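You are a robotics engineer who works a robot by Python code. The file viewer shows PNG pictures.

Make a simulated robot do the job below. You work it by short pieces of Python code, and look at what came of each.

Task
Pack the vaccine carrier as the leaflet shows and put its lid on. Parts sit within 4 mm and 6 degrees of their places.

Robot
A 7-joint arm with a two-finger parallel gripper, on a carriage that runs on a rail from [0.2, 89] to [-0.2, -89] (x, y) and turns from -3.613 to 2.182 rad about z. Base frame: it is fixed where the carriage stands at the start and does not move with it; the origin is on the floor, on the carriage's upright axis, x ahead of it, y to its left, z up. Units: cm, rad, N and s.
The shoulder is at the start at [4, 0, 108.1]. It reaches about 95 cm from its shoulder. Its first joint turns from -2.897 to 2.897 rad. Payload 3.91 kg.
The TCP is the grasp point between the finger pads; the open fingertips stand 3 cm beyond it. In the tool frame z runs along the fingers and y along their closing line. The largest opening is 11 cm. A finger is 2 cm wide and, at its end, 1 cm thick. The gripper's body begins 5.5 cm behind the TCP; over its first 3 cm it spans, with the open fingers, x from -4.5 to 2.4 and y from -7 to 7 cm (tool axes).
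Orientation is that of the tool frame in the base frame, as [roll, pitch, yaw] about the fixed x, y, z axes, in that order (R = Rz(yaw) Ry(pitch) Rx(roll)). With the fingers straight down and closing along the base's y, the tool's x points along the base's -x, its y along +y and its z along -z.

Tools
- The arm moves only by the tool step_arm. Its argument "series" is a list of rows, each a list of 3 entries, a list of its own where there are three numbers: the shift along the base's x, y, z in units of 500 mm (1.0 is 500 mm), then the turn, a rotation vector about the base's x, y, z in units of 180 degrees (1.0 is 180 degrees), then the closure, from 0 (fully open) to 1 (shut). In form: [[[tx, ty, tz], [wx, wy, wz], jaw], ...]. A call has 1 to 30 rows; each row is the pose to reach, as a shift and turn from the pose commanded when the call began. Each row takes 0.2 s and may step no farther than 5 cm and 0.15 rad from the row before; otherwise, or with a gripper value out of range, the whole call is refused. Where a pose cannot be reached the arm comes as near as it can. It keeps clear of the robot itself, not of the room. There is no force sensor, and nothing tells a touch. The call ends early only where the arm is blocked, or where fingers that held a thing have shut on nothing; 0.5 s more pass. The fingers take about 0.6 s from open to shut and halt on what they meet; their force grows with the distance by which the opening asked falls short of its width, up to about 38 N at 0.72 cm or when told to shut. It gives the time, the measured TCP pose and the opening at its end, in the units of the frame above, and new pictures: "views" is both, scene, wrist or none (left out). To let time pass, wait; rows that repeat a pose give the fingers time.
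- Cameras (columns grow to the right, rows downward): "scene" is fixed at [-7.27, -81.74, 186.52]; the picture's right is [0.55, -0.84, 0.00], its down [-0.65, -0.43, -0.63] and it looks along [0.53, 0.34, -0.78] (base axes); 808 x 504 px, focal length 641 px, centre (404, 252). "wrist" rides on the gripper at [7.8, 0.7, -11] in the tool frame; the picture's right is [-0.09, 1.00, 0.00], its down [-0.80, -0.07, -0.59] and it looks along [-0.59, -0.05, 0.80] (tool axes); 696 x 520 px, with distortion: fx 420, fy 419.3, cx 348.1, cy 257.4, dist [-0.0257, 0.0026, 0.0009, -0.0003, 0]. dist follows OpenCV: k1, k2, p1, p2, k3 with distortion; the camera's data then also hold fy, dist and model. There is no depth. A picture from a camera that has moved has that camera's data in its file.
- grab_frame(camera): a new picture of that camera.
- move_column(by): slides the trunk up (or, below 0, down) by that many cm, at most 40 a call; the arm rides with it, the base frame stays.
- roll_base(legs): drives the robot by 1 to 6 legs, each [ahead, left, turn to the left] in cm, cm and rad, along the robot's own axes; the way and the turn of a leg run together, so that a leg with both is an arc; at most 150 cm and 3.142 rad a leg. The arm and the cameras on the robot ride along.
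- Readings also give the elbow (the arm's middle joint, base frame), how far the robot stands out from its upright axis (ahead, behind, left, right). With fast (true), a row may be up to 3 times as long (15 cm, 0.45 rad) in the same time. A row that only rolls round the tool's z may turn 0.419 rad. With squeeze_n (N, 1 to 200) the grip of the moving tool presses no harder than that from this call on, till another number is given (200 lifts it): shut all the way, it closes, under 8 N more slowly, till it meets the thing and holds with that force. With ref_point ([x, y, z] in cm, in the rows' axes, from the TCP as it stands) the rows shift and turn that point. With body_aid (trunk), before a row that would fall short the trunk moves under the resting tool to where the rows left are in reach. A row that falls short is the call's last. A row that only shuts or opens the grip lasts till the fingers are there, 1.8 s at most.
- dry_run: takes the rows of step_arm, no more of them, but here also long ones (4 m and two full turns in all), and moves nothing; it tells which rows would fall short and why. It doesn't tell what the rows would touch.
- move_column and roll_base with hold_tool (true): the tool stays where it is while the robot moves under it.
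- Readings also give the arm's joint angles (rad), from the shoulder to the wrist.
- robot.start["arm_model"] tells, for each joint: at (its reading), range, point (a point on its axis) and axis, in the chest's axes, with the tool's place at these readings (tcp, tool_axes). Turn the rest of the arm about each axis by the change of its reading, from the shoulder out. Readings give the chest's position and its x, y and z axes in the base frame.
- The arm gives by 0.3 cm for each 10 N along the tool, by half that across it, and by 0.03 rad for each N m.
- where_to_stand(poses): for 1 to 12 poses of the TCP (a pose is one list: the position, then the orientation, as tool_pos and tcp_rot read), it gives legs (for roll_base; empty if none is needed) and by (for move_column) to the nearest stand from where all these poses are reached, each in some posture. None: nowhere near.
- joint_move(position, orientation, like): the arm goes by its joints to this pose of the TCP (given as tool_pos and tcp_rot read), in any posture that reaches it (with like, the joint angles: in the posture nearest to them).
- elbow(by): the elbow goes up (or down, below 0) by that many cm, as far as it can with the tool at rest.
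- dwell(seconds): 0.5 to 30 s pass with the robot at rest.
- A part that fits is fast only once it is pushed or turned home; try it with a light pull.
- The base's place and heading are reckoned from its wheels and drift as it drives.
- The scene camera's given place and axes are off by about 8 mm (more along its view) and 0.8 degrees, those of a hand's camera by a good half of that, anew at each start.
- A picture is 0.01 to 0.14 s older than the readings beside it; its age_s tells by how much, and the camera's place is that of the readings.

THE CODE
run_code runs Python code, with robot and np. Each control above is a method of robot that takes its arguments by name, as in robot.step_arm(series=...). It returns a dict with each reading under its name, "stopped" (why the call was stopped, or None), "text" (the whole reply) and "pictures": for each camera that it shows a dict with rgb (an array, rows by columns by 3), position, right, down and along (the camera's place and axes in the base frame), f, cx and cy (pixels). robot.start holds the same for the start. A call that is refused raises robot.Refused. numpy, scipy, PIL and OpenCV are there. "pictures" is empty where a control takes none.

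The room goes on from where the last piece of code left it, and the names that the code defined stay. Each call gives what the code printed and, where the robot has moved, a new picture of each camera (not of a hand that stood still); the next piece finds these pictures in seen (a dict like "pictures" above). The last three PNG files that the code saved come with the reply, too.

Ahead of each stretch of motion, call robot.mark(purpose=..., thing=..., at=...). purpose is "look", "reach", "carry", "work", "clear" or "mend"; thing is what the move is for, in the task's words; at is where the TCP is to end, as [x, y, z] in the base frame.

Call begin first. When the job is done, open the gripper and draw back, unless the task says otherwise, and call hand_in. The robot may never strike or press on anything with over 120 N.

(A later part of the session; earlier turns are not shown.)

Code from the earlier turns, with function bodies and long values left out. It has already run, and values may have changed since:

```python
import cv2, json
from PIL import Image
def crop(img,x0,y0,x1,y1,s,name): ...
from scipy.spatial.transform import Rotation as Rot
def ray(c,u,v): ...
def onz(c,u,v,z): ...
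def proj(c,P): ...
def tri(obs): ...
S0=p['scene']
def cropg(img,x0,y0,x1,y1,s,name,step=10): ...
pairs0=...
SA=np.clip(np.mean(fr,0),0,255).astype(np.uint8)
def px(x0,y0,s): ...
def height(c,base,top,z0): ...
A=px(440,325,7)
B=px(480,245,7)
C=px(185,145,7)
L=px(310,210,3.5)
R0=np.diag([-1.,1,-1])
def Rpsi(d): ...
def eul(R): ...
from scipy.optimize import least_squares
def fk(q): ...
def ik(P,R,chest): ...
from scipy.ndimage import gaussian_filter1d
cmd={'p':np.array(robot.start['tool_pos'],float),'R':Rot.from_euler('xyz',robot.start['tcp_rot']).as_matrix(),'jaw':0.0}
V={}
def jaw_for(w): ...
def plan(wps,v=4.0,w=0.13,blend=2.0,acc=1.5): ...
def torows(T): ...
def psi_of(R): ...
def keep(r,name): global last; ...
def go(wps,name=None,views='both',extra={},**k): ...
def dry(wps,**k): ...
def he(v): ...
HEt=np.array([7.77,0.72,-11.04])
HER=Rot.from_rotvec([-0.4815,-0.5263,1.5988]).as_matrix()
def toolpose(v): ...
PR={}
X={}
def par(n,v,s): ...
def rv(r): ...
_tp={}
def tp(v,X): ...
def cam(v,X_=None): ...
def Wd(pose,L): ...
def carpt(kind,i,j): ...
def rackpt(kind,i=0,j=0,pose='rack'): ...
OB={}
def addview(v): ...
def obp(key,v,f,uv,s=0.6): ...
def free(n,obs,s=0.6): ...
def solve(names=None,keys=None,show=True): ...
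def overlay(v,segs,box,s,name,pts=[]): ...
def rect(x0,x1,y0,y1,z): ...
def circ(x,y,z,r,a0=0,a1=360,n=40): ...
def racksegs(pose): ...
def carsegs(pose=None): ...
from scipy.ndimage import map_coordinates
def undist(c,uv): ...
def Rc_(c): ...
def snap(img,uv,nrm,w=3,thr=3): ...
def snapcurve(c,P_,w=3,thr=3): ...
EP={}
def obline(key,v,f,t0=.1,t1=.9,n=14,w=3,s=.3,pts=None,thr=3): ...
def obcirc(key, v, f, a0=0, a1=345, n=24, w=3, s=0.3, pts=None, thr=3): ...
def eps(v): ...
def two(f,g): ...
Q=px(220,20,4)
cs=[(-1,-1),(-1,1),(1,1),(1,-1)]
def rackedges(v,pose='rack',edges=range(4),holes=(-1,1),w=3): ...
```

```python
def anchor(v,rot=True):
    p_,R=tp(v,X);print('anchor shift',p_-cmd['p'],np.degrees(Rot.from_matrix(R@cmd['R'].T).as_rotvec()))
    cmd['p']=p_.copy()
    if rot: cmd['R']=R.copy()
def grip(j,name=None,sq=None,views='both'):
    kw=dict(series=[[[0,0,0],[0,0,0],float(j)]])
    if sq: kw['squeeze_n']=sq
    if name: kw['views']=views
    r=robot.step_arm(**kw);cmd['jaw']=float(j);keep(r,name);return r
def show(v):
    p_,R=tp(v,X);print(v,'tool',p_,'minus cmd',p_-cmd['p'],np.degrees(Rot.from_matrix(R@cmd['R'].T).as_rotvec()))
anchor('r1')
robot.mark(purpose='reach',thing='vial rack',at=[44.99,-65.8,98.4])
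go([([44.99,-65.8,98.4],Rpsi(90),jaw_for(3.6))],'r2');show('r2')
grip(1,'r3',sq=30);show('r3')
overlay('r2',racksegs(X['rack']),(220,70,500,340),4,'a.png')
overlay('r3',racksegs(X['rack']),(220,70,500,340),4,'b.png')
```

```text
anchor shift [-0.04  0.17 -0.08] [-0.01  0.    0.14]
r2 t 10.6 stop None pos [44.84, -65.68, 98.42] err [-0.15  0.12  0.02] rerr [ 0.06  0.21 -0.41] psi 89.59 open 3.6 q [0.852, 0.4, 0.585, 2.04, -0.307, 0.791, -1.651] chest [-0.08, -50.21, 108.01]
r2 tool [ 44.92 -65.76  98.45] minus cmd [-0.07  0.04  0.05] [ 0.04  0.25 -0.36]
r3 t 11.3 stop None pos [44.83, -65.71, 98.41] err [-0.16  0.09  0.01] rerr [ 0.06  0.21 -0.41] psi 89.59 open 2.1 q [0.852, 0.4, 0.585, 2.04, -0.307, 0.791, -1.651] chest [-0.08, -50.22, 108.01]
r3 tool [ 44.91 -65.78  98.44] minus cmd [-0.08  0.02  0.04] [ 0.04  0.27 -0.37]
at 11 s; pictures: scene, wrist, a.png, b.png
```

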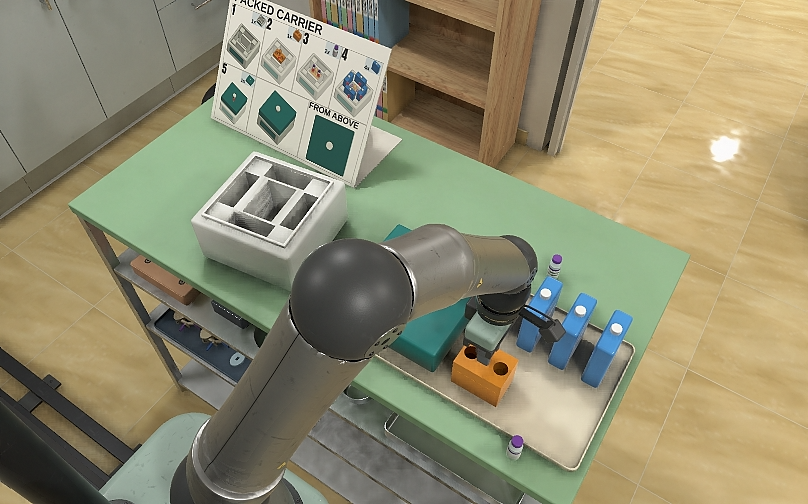

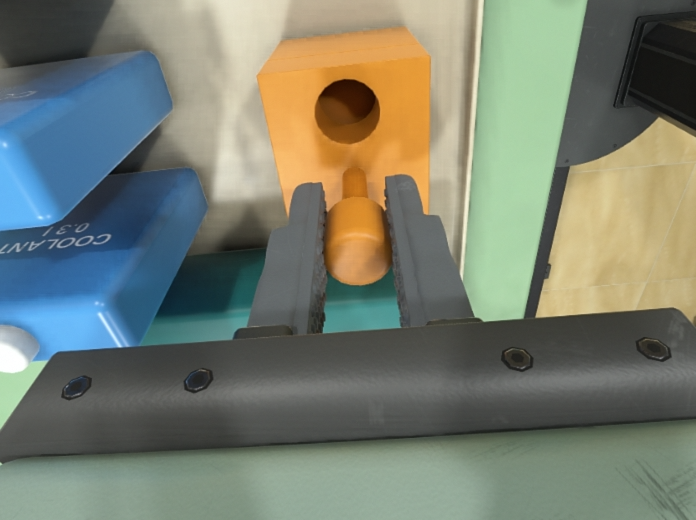

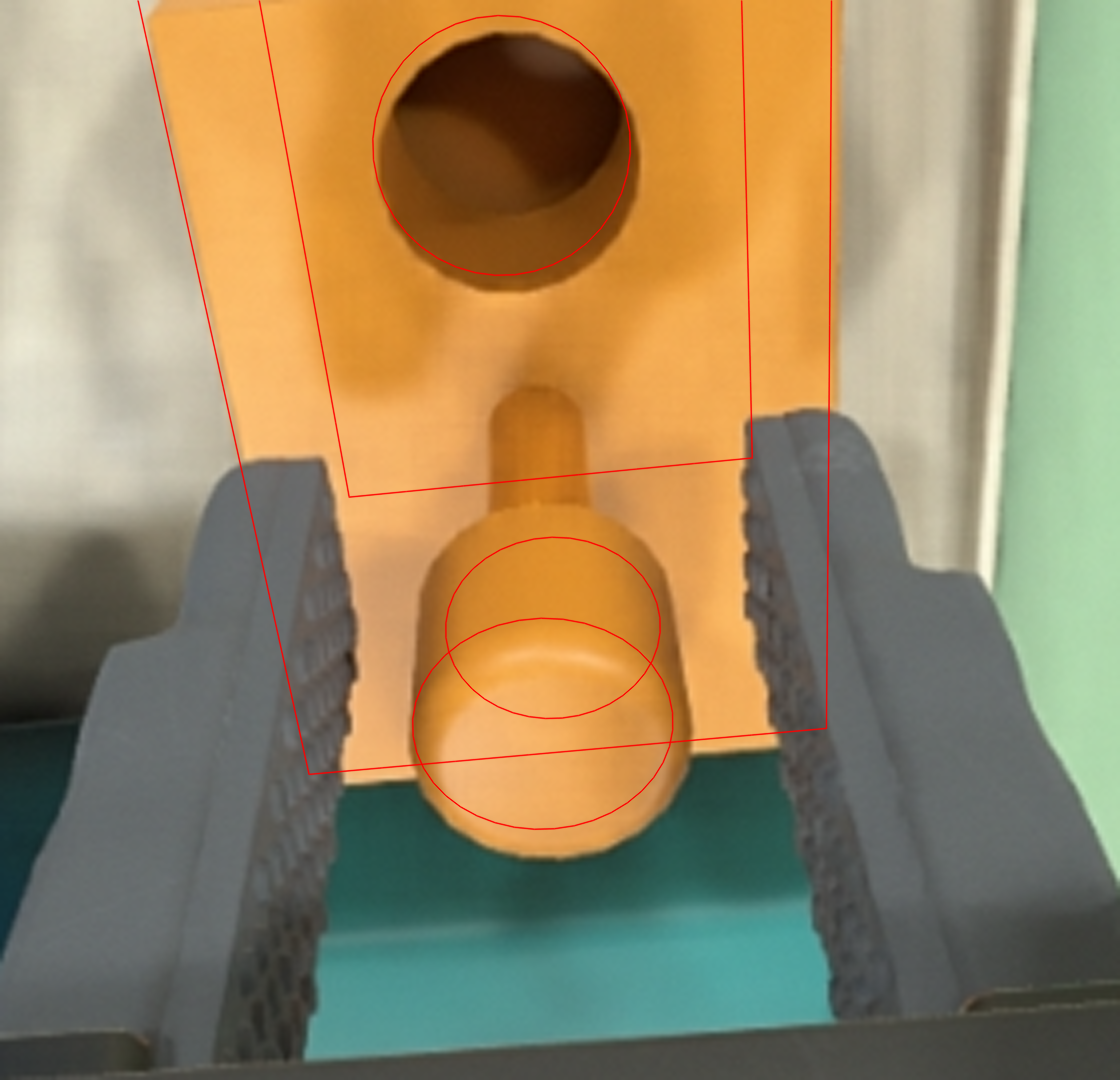

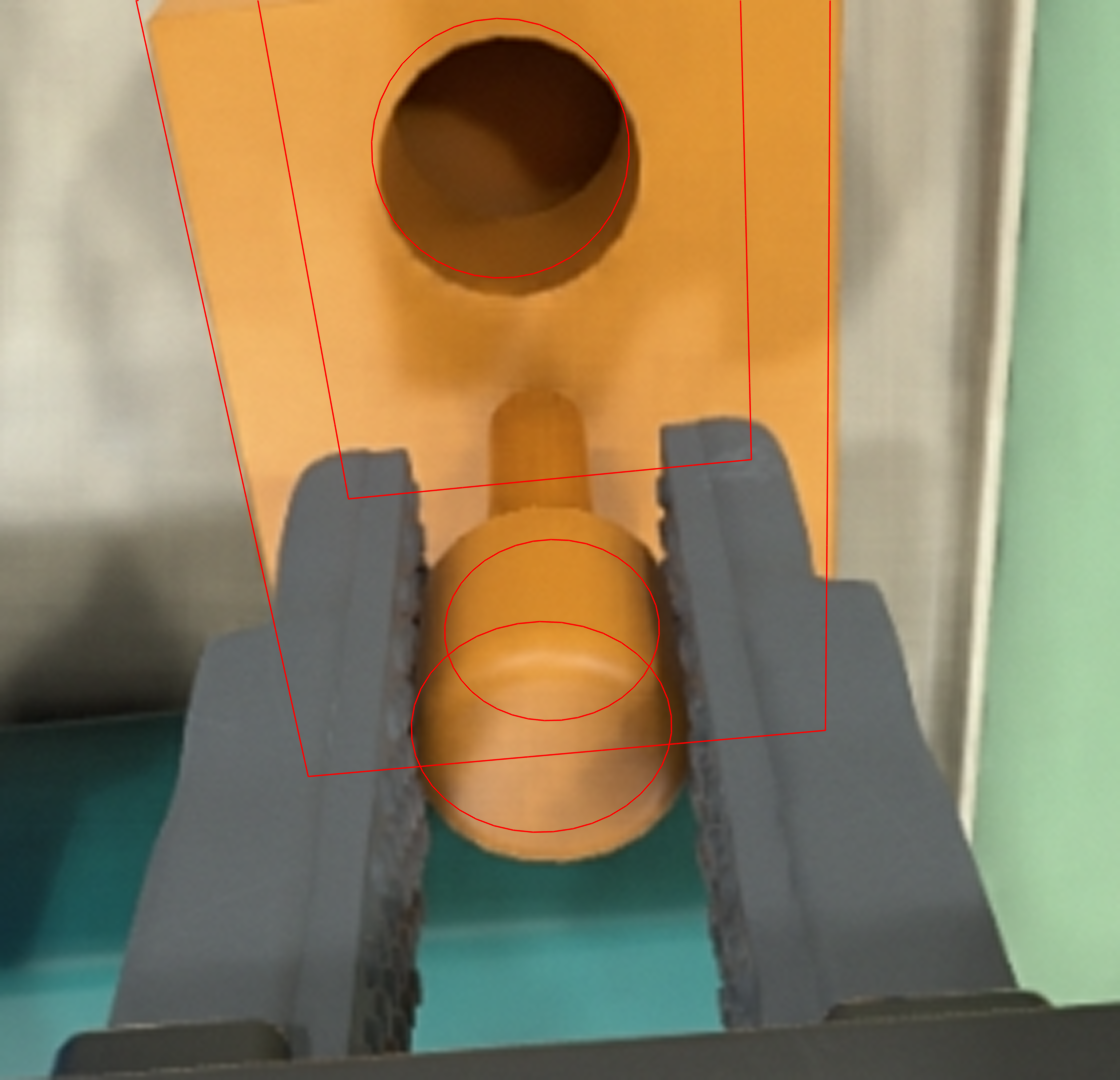

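```python
def addview(v):
    if v!='S' and not v.startswith('T:') and 'n_'+v not in X: par('n_'+v,[0]*6,[.06]*3+[.0025]*3)
for n in X:
    if n.startswith('n_'): PR[n]=(PR[n][0],np.array([.06]*3+[.0025]*3))
robot.mark(purpose='carry',thing='vial rack',at=[50.2,-15.8,101.1])
wp=[([45,-65.8,110],None,None),([47.5,-40,114],Rpsi(48),None),([50.2,-15.8,112.6],Rpsi(7.8),None)]
T=dry(wp,blend=3.5);print(T[:,:6])
go(wp,'c1',blend=3.5);show('c1')
overlay('c1',carsegs(),(150,0,560,330),3,'a.png')
```

```text
18 every row is in reach
[[ 44.99 -65.8   99.27   0.     0.    -0.  ]
 [ 44.99 -65.79 101.59   0.     0.    -0.  ]
 [ 45.01 -65.64 105.36   0.     0.    -0.  ]
 [ 45.14 -64.33 108.92   0.     0.    -0.04]
 [ 45.47 -60.93 110.62   0.     0.    -0.14]
 [ 45.84 -57.15 111.33   0.     0.    -0.25]
 [ 46.21 -53.34 111.93   0.     0.    -0.35]
 [ 46.58 -49.54 112.52   0.     0.    -0.46]
 [ 46.95 -45.73 113.1    0.     0.    -0.57]
 [ 47.32 -41.91 113.57   0.     0.    -0.68]
 [ 47.72 -38.07 113.76   0.     0.    -0.79]
 [ 48.15 -34.22 113.65   0.     0.    -0.9 ]
 [ 48.57 -30.39 113.44   0.     0.    -1.01]
 [ 49.   -26.55 113.22   0.     0.    -1.12]
 [ 49.43 -22.71 113.     0.     0.    -1.23]
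 [ 49.85 -18.97 112.78   0.     0.    -1.34]
 [ 50.1  -16.66 112.65   0.     0.    -1.41]
 [ 50.2  -15.8  112.6    0.     0.    -1.43]]
c1 t 15.3 stop None pos [49.92, -15.69, 112.56] err [-0.28  0.11 -0.04] rerr [ 0.02  0.12 -0.2 ] psi 7.60 open 2.1 q [-0.239, 0.585, 0.644, 1.335, -0.347, 1.335, 0.745] chest [-0.05, -50.22, 108.01]
c1 tool [ 50.14 -15.69 112.43] minus cmd [-0.06  0.11 -0.17] [-0.04  0.17 -0.13]
at 15 s; pictures: scene, wrist, a.png
```

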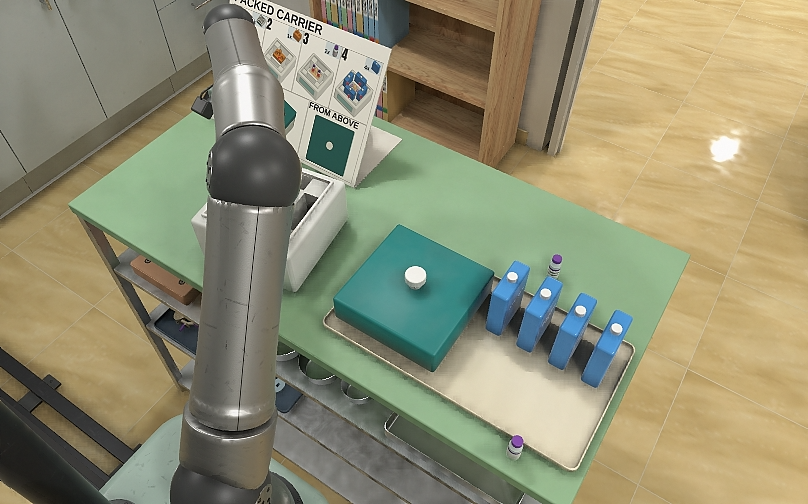

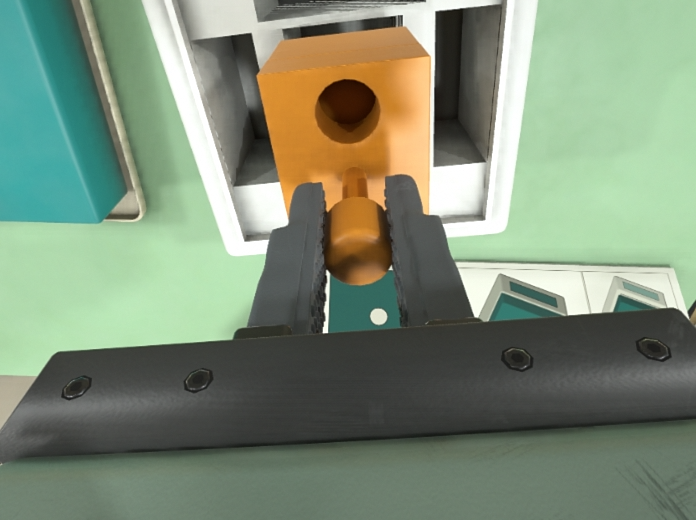

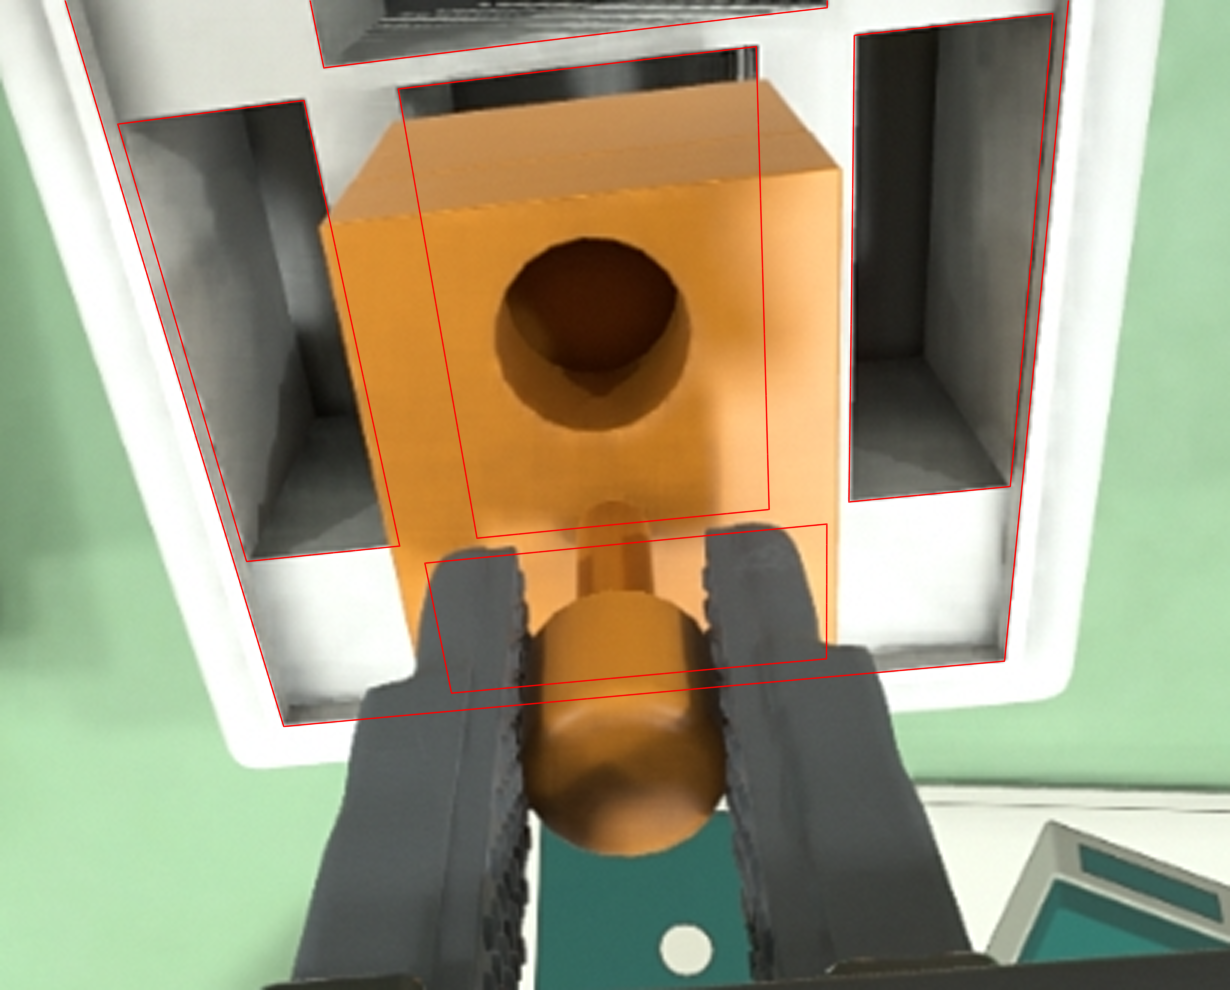

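```python
CE={'w-x':(('w',-1,-1),('w',-1,1)),'w+x':(('w',1,-1),('w',1,1)),'w-y':(('w',-1,-1),('w',1,-1)),'w+y':(('w',-1,1),('w',1,1)),
'N':(('x',-1,-1),('x',-1,1)),'F':(('x',1,-1),('x',1,1)),'R':(('y',-1,-1),('y',1,-1)),'L':(('y',-1,1),('y',1,1)),
'N-':(('x',-1,-1),('xo',-1,-1)),'N+':(('x',-1,1),('xo',-1,1)),'F-':(('x',1,-1),('xo',1,-1)),'F+':(('x',1,1),('xo',1,1)),
'R-':(('y',-1,-1),('yo',-1,-1)),'R+':(('y',1,-1),('yo',1,-1)),'L-':(('y',-1,1),('yo',-1,1)),'L+':(('y',1,1),('yo',1,1)),
'l-x':(('l',-1,-1),('l',-1,1)),'l+x':(('l',1,-1),('l',1,1)),'l-y':(('l',-1,-1),('l',1,-1)),'l+y':(('l',-1,1),('l',1,1))}
def caredges(v,spec,w=2.5):
    for e in spec:
        n,t0,t1=(e,.1,.85) if isinstance(e,str) else e
        obline(('ce',n,t0),v,two(carpt(*CE[n][0]),carpt(*CE[n][1])),t0,t1,n=10,w=w,thr=6)
caredges('c0',list(CE))
caredges('c1',['w-x',('w-y',.015,.05),('w+y',.015,.05),'N',('N-',.1,.35),('R',.03,.2),'L','R-',('R+',.2,.85),'L-','L+',('l-y',.17,.95),('l+y',.27,.95),('l+x',.02,.08),('l+x',.86,.98)])
Q=px(220,70,4)
obp(('rack','h'),'r2',rackpt('h',-1),Q(509,172),1.5);obp(('rack','k'),'r2',rackpt('k'),Q(551,763),1.5);obp(('rack','t'),'r2',rackpt('t',-1,-1),Q(149,17),1)
solve(['n_r2'],[k for k in OB if k[0]=='r2'],show=False)
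def rackheld(v,pose):
    obline(('re',pose,0),v,two(rackpt('t',-1,-1,pose),rackpt('t',-1,1,pose)))
    obline(('re',pose,1),v,two(rackpt('t',-1,-1,pose),rackpt('t',1,-1,pose)),.05,.65)
    obline(('re',pose,2),v,two(rackpt('t',-1,1,pose),rackpt('t',1,1,pose)),.05,.65)
    obline(('re',pose,3),v,two(rackpt('b',-1,-1,pose),rackpt('b',-1,1,pose)))
    for j in(-1,1): obline(('rv',pose,j),v,two(rackpt('b',-1,j,pose),rackpt('t',-1,j,pose)),n=8)
    obcirc(('rh',pose,-1),v,lambda X:(rackpt('h',-1,pose=pose)(X),X['rdim'][4]))
rackheld('r2','rack');obline('far','r2',two(rackpt('t',1,-1),rackpt('t',1,1)),.76,.88,n=4);obline('far2','r2',two(rackpt('t',1,-1),rackpt('t',1,1)),.08,.18,n=4)
obcirc('hb','r2',lambda X:(rackpt('hb',-1)(X),X['rdim'][4]),50,130,10,w=4,thr=1.5);obcirc('hb','r1',lambda X:(rackpt('hb',-1)(X),X['rdim'][4]),50,130,10,w=4,thr=1.5)
solve(show=['he','rack','rdim','n_r0','n_r1','n_r2','n_c1','fin','car','cdim','drift'])
p_,R=tp('r2',X);h=R0@R.T@(X['rack'][:3]-p_);print(h)
par('hrack',[*h,0,0,0],[.3,.3,.05,.05,.01,.01]);rackheld('T:c1','hrack')
solve(['hrack'],[k for k in OB if k[0]=='T:c1'])
overlay('T:c1',racksegs(X['hrack']),(220,0,500,270),4,'a.png',eps('T:c1')+eps('c1'))
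overlay('r2',racksegs(X['rack']),(220,0,500,270),4,'b.png',eps('r2'))
show('c1')
```

```text
cost 129.4 n 1029
he [-0.171, -0.32, 0.427, -0.005, -0.005, 0.007] +- [0.042, 0.03, 0.111, 0.001, 0.002, 0.002]
drift [-0.046, -0.02, -0.025, 0.0, -0.0, -0.001] +- [0.083, 0.147, 0.071, 0.001, 0.001, 0.002]
car [50.249, -15.796, 97.307, 0.142] +- [0.076, 0.065, 0.15, 0.003]
cdim [4.54, 3.285, 5.021, 4.535, 8.554, 0.791, 8.308, 8.647] +- [0.018, 0.013, 0.019, 0.017, 0.032, 0.018, 0.25, 0.201]
rack [44.96, -65.752, 93.108, 1.57] +- [0.041, 0.045, 0.132, 0.002]
rdim [4.395, 3.091, 7.099, 2.702, 1.216, 5.635, 1.0, 2.269] +- [0.015, 0.011, 0.075, 0.01, 0.005, 0.058, 2.0, 0.027]
fin [0.963, 2.958, 5.562] +- [0.013, 0.096, 0.02]
n_r0 [-0.042, 0.055, -0.006, 0.002, 0.001, -0.001] +- [0.047, 0.047, 0.047, 0.002, 0.002, 0.002]
n_r1 [0.013, 0.035, 0.047, 0.0, 0.0, -0.001] +- [0.041, 0.041, 0.04, 0.002, 0.002, 0.002]
n_c1 [0.0, -0.004, -0.003, -0.001, -0.002, -0.0] +- [0.055, 0.059, 0.053, 0.002, 0.002, 0.002]
n_r2 [0.029, -0.085, -0.027, -0.002, -0.0, 0.001] +- [0.04, 0.04, 0.045, 0.002, 0.002, 0.002]
bad [(('r0', ('re', 'rack', 3)), 3.0), (('S', ('re', 'rack', 3)), 3.3), (('c0', ('ce', 'N', 0.1)), 3.1), (('c0', ('ce', 'N+', 0.1)), 3.4), (('c0', ('ce', 'F+', 0.1)), 3.2), (('r2', ('re', 'rack', 2)), 4.7), (('r2', 'hb'), 9.9)]
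[ 0.1  -0.03 -5.32]
cost 22.4 n 98
hrack [0.111, -0.025, -5.265, 0.005, -0.005, -0.002] +- [0.006, 0.005, 0.019, 0.002, 0.002, 0.001]
bad [(('T:c1', ('rv', 'hrack', -1)), 4.7)]
c1 tool [ 50.14 -15.7  112.42] minus cmd [-0.06  0.1  -0.18] [-0.11  0.04 -0.13]
at 15 s; pictures: a.png, b.png
```

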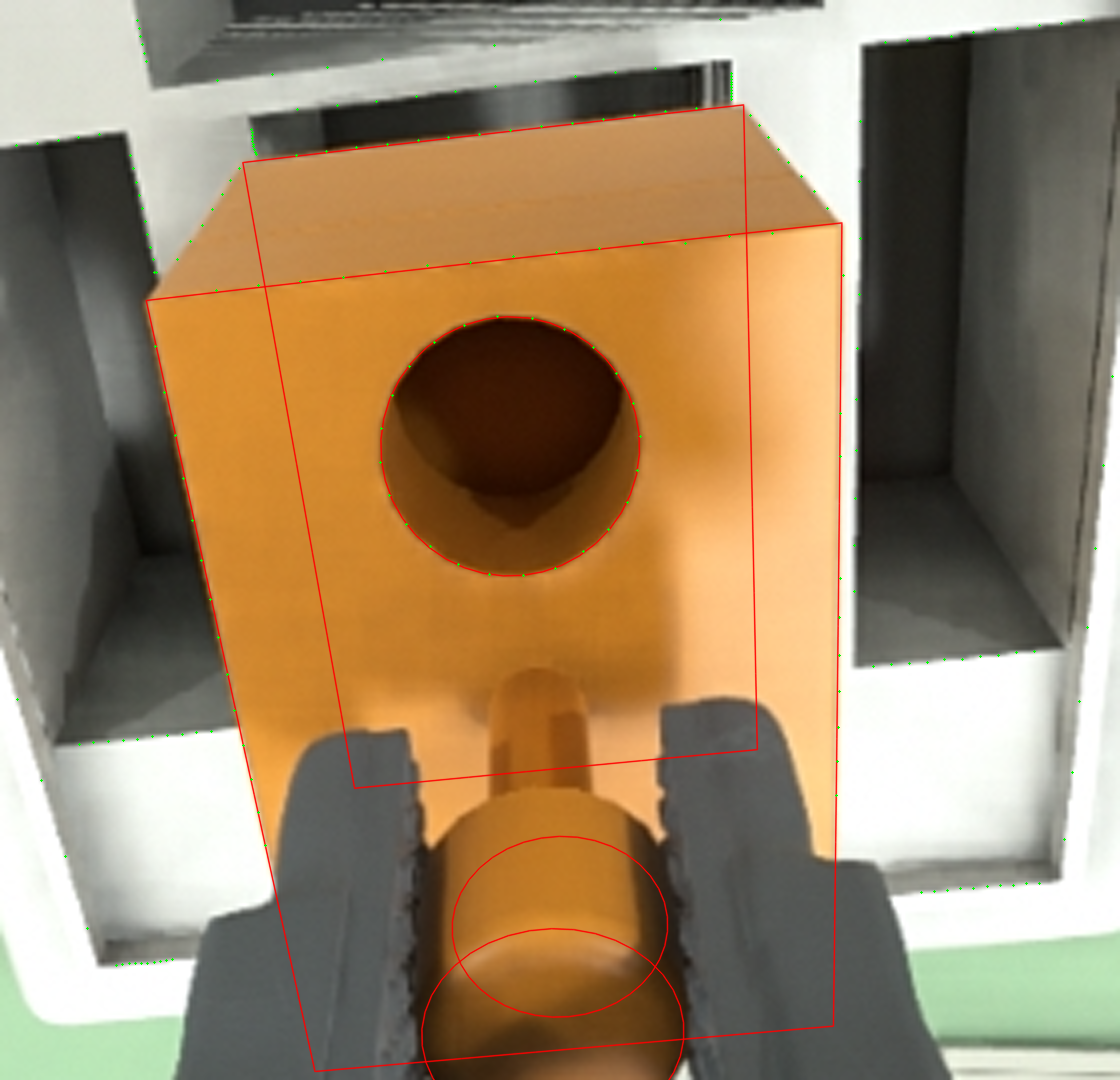

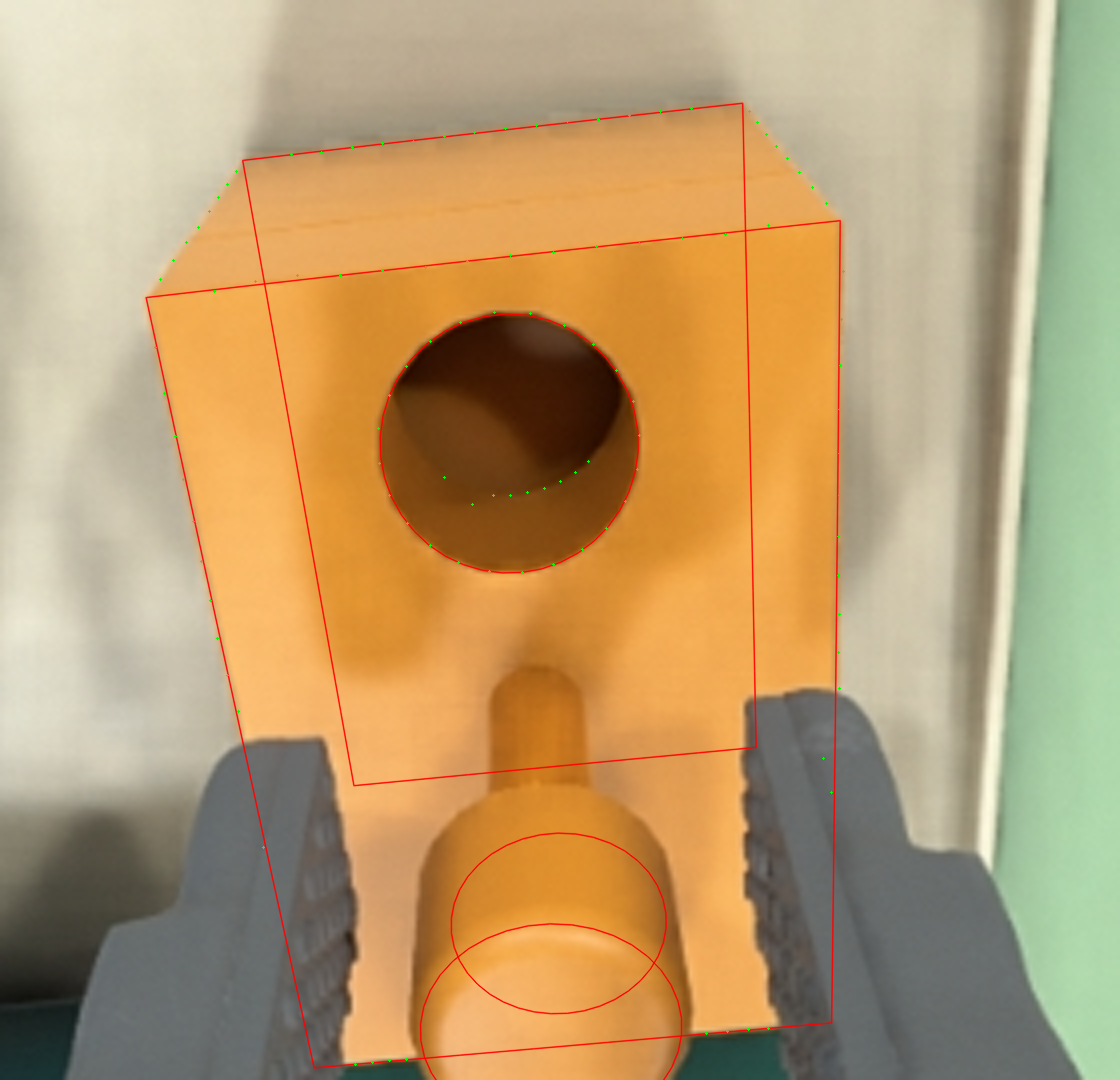

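```python
def Rp(pose):
    R=Rot.from_euler('z',pose[3]).as_matrix()
    return rv([pose[4],pose[5],0])@R if len(pose)>4 else R
def toolfor(held,target):
    H=Rp(target)@Rp(held).T;return np.array(target[:3])-H@held[:3],H@R0
def heldin(v,held,L,frame):
    p_,R=tp(v,X);H=R@R0.T
    Pw=Wd(held,L)@H.T+p_
    return (Pw-frame[:3])@Rp(frame),np.degrees(Rot.from_matrix(Rp(frame).T@H@Rp(held)).as_rotvec())
def cartarget(x,y,z,dyaw=0): return np.r_[Wd(X['car'],(x,y,z)),X['car'][3]+np.radians(dyaw)]
def locate(v,spec,extra=None):
    for w in(5,2.5):
        caredges(v,spec,w=w)
        if extra: extra(w)
        solve(['n_'+v],[k for k in OB if k[0]==v],show=(w<3) and ['n_'+v])
print(heldin('c1',X['hrack'],(0,0,-7.1),X['car']))
P_,R_=toolfor(X['hrack'],cartarget(0,0,7.1+0.5));print(P_,psi_of(R_))
anchor('c1')
go([(P_,R_,None)],'c2',acc=1)
sp2=['N',('N-',.1,.6),('R',.03,.1),'L','R-',('R+',.4,.85),'L-','L+',('l-y',.17,.95),('l+y',.27,.95),('l+x',.02,.06),('l+x',.9,.98)]
locate('c2',sp2);show('c2')
print(heldin('c2',X['hrack'],(0,0,-7.1),X['car']))
overlay('c2',carsegs(),(150,0,560,330),3,'a.png',eps('c2'))
```

```text
(array([0.02, 0.03, 2.75]), array([-0.37, -0.06, -0.14]))
[ 50.15 -15.81 110.17] 7.80925028732865
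anchor shift [-0.06  0.1  -0.18] [-0.11  0.04 -0.13]
c2 t 16.3 stop None pos [50.13, -15.75, 110.54] err [-0.02  0.06  0.37] rerr [-0.23 -0.03 -0.15] psi 7.65 open 2.1 q [-0.237, 0.593, 0.634, 1.379, -0.351, 1.283, 0.749] chest [-0.08, -50.22, 108.02]
cost 18.8 n 119
n_c2 [-0.088, 0.016, -0.007, 0.0, -0.001, -0.001] +- [0.019, 0.021, 0.013, 0.001, 0.001, 0.001]
bad [(('c2', ('ce', 'N', 0.1)), 4.7)]
c2 tool [ 50.12 -15.79 110.39] minus cmd [-0.03  0.02  0.22] [-0.22 -0.1  -0.01]
(array([-0.01, -0.03,  0.72]), array([-0.23, -0.07, -0.01]))
at 16 s; pictures: scene, wrist, a.png
```

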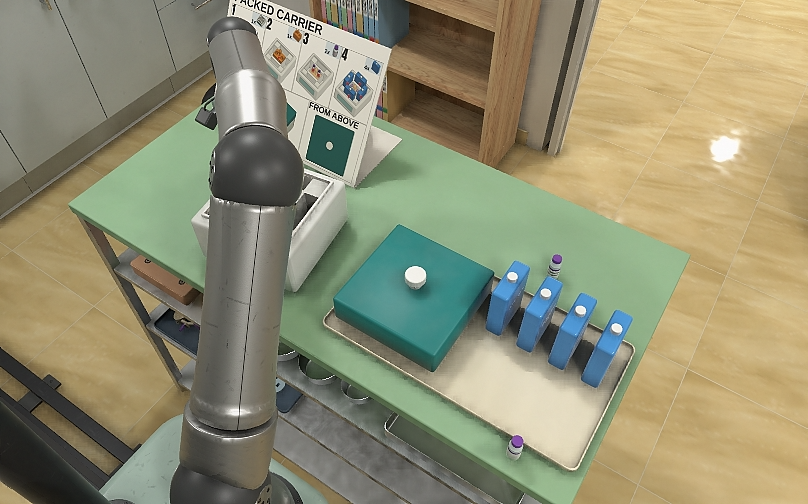

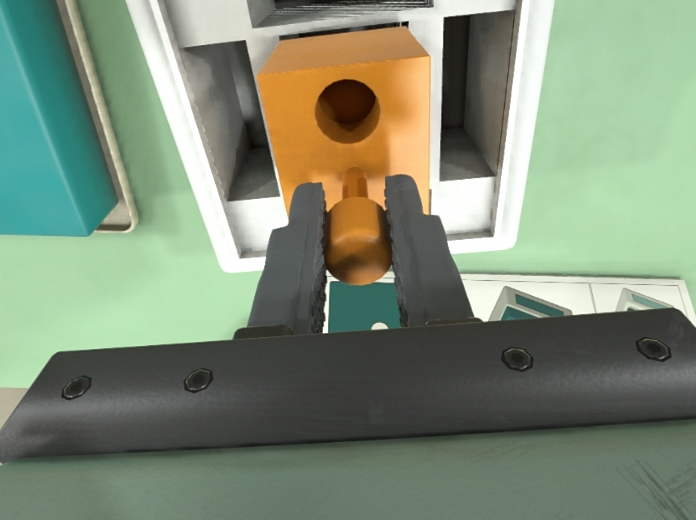

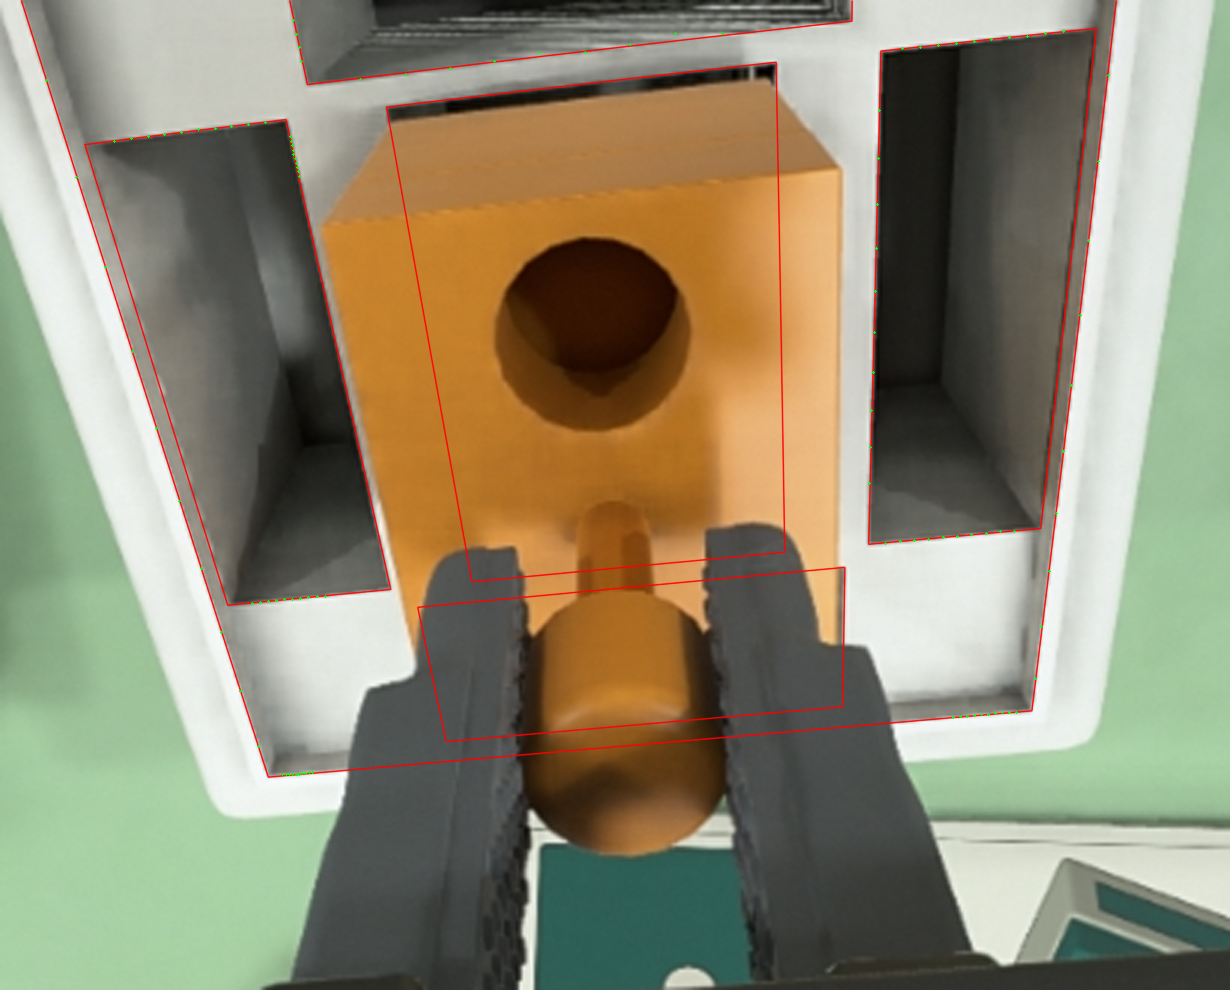

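```python
go([(cmd['p']+[0,0,-9.3],None,None)],'c3',v=1.3,acc=.5)
sp3=['N',('N-',.1,.6),('R',.1,.85),'L','R-','R+','L-','L+',('l-y',.17,.95),('l+y',.27,.95),'w-x']
locate('c3',sp3);show('c3')
par('hrack3',X['hrack'],[.3,.3,.5,.05,.03,.03]);rackedges('T:c3','hrack3',edges=(),holes=(-1,),w=6)
solve(['hrack3'],[k for k in OB if k[0]=='T:c3'])
print(heldin('c3',X['hrack'],(0,0,-7.1),X['car']))
overlay('c3',carsegs(),(130,0,580,340),2.7,'a.png',eps('c3'))
```

```text
c3 t 18.5 stop None pos [50.0, -15.81, 101.05] err [-0.15 -0.    0.18] rerr [ 0.21  0.14 -0.1 ] psi 7.71 open 2.1 q [-0.251, 0.677, 0.581, 1.508, -0.391, 1.075, 0.78] chest [-0.08, -50.22, 108.02]
no edge ('ce', 'w-x', 0.1)
cost 23.6 n 111
n_c3 [-0.124, -0.02, -0.137, -0.0, -0.002, -0.001] +- [0.004, 0.007, 0.006, 0.001, 0.001, 0.0]
bad [(('c3', ('ce', 'N', 0.1)), 4.5)]
c3 tool [ 50.16 -15.85 101.04] minus cmd [ 0.01 -0.04  0.17] [ 0.13  0.09 -0.06]
cost 2.3 n 30
hrack3 [0.106, -0.022, -5.227, 0.005, -0.005, -0.002] +- [0.02, 0.123, 0.099, 0.046, 0.03, 0.03]
bad []
(array([-0.01, -0.02, -8.63]), array([ 0.14,  0.07, -0.06]))
at 19 s; pictures: scene, wrist, a.png
```

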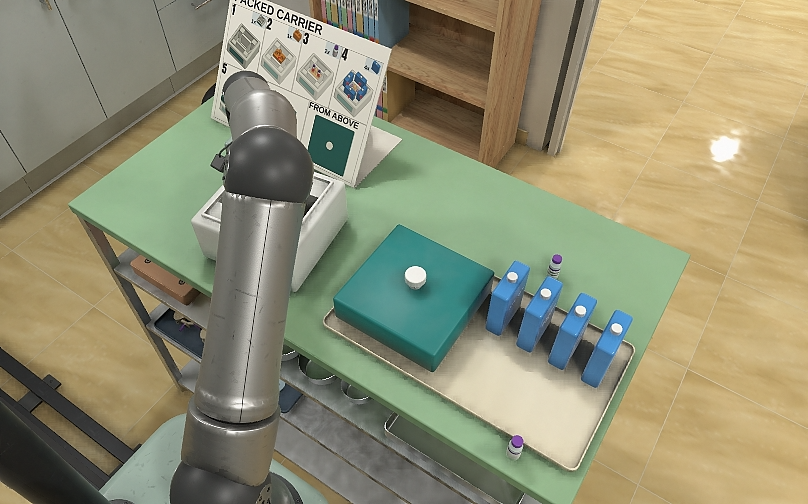

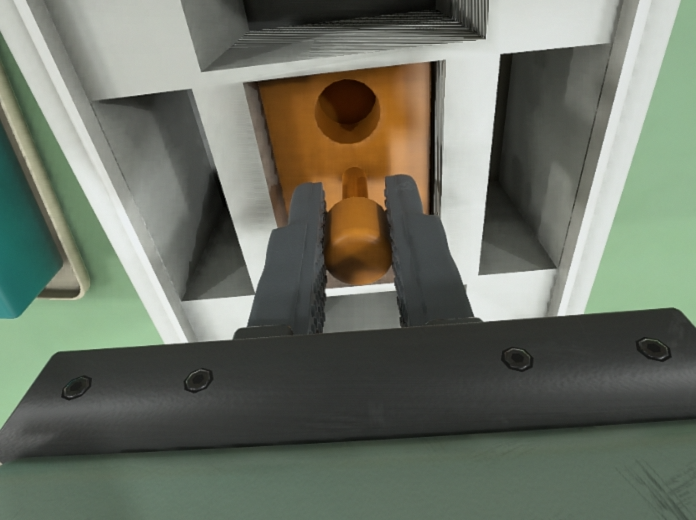

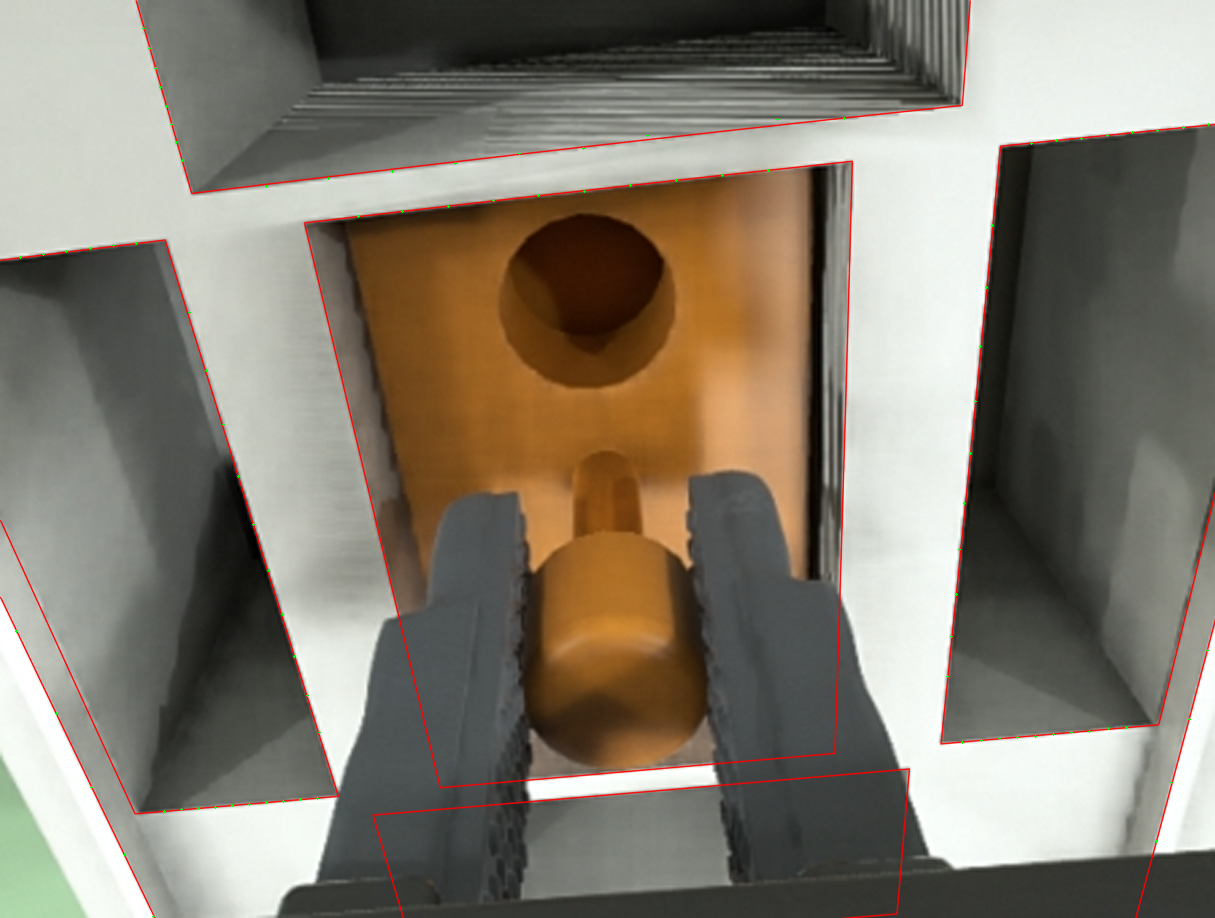

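```python
obp('fl','c3',carpt('xf',-1,-1),px(130,0,2.7)(321,82),1)
obp('fl','c2',carpt('yf',1,1),px(150,0,3)(941,383),1)
obp('fl2','c2',carpt('yf',1,-1),px(150,0,3)(302,445),1)
obp('fl','c1',carpt('yf',1,1),px(150,0,3)(922,357),1)
obp('fl2','c1',carpt('yf',1,-1),px(150,0,3)(316,418),1)
solve(show=['he','rack','rdim','n_c1','n_c2','n_c3','car','cdim'])
solve(['hrack'],[k for k in OB if k[0]=='T:c1'])
print(heldin('c3',X['hrack'],(0,0,-X['rdim'][2]),X['car']))
```

```text
cost 190.9 n 1397
he [-0.167, -0.319, 0.477, -0.005, -0.005, 0.008] +- [0.038, 0.027, 0.066, 0.001, 0.001, 0.002]
car [50.31, -15.795, 97.35, 0.141] +- [0.055, 0.038, 0.103, 0.002]
cdim [4.531, 3.278, 5.006, 4.528, 8.536, 0.794, 8.284, 8.713] +- [0.015, 0.012, 0.016, 0.015, 0.028, 0.014, 0.248, 0.09]
rack [44.97, -65.741, 93.052, 1.569] +- [0.04, 0.043, 0.069, 0.002]
rdim [4.398, 3.094, 7.208, 2.703, 1.217, 5.639, 1.0, 2.274] +- [0.014, 0.01, 0.064, 0.009, 0.005, 0.057, 2.0, 0.025]
n_c1 [0.057, -0.007, 0.028, -0.001, -0.003, 0.0] +- [0.037, 0.038, 0.038, 0.002, 0.002, 0.001]
n_c2 [-0.031, 0.011, 0.029, 0.0, -0.002, -0.0] +- [0.037, 0.038, 0.036, 0.002, 0.002, 0.001]
n_c3 [-0.051, -0.02, -0.079, 0.0, -0.001, -0.001] +- [0.035, 0.036, 0.04, 0.001, 0.001, 0.001]
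bad [(('r0', ('re', 'rack', 3)), 2.9), (('S', ('re', 'rack', 3)), 3.2), (('c0', ('ce', 'N', 0.1)), 3.2), (('c0', ('ce', 'N+', 0.1)), 3.5), (('c0', ('ce', 'F+', 0.1)), 3.2), (('r2', ('re', 'rack', 2)), 4.7), (('r2', 'hb'), 9.9), (('T:c1', ('rv', 'hrack', -1)), 4.7), (('c2', ('ce', 'N', 0.1)), 4.9), (('c3', ('ce', 'N', 0.1)), 4.8)]
cost 18.9 n 98
hrack [0.12, -0.025, -5.307, 0.004, -0.004, -0.005] +- [0.006, 0.005, 0.019, 0.002, 0.002, 0.001]
bad [(('T:c1', ('rv', 'hrack', -1)), 4.7)]
(array([ 0.02, -0.02, -8.77]), array([ 0.16, -0.06, -0.06]))
at 19 s; pictures: none, as the robot has not moved
```

```python
cS=cam('S');ZT=85.55
b,t=height(cS,A(514,905),A(543,808),ZT);print(b,t);v1=t
v2=onz(cS,*B(541,92),t[2]);print(v2)
robot.mark(purpose='clear',thing='vial rack',at=[50.15,-15.8,107])
grip(jaw_for(4.2),'c4')
robot.mark(purpose='reach',thing='first vial',at=[float(v1[0]),float(v1[1]),91.6])
wp=[(cmd['p']+[0,0,8.5],None,None),([v1[0]+1,v1[1]+5,104],Rpsi(8),None),([v1[0],v1[1],97],Rpsi(8),None)]
T=plan(wp,blend=2.5);print(T[:,:3])
go(wp,'v1a',blend=2.5);show('v1a')
overlay('v1a',[circ(*v1,1.0),circ(v1[0],v1[1],ZT,1.1)],(280,60,430,220),7,'a.png')
overlay('c4',carsegs(),(130,0,580,340),2.7,'b.png')
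```

```text
[ 36.51 -76.24  85.55] [ 36.49 -76.09  91.05]
[ 72.71 -66.22  91.05]
c4 t 19.1 stop None pos [50.0, -15.81, 101.06] err [-0.15 -0.    0.19] rerr [ 0.21  0.14 -0.1 ] psi 7.71 open 4.18 q [-0.253, 0.677, 0.581, 1.508, -0.391, 1.075, 0.78] chest [-0.08, -50.22, 108.02]
[[ 50.15 -15.81 101.74]
 [ 50.15 -15.82 104.06]
 [ 50.02 -16.37 107.75]
 [ 49.25 -19.75 108.93]
 [ 48.39 -23.5  108.62]
 [ 47.53 -27.25 108.26]
 [ 46.67 -31.01 107.9 ]
 [ 45.81 -34.76 107.53]
 [ 44.95 -38.51 107.17]
 [ 44.09 -42.26 106.8 ]
 [ 43.23 -46.01 106.44]
 [ 42.37 -49.76 106.07]
 [ 41.51 -53.51 105.71]
 [ 40.66 -57.26 105.34]
 [ 39.8  -61.01 104.98]
 [ 38.94 -64.77 104.61]
 [ 38.08 -68.5  104.11]
 [ 37.35 -71.85 102.43]
 [ 36.86 -74.24  99.57]
 [ 36.59 -75.59  97.7 ]
 [ 36.49 -76.09  97.  ]]
v1a t 23.7 stop None pos [36.38, -76.22, 97.3] err [-0.11 -0.13  0.3 ] rerr [ 0.33 -0.07 -0.17] psi 7.83 open 4.18 q [0.901, 0.33, 0.258, 2.119, -0.119, 0.709, -0.705] chest [-0.07, -50.23, 108.03]
v1a tool [ 36.39 -76.27  97.29] minus cmd [-0.1  -0.18  0.29] [ 0.33 -0.09 -0.18]
at 24 s; pictures: scene, wrist, a.png, b.png
```

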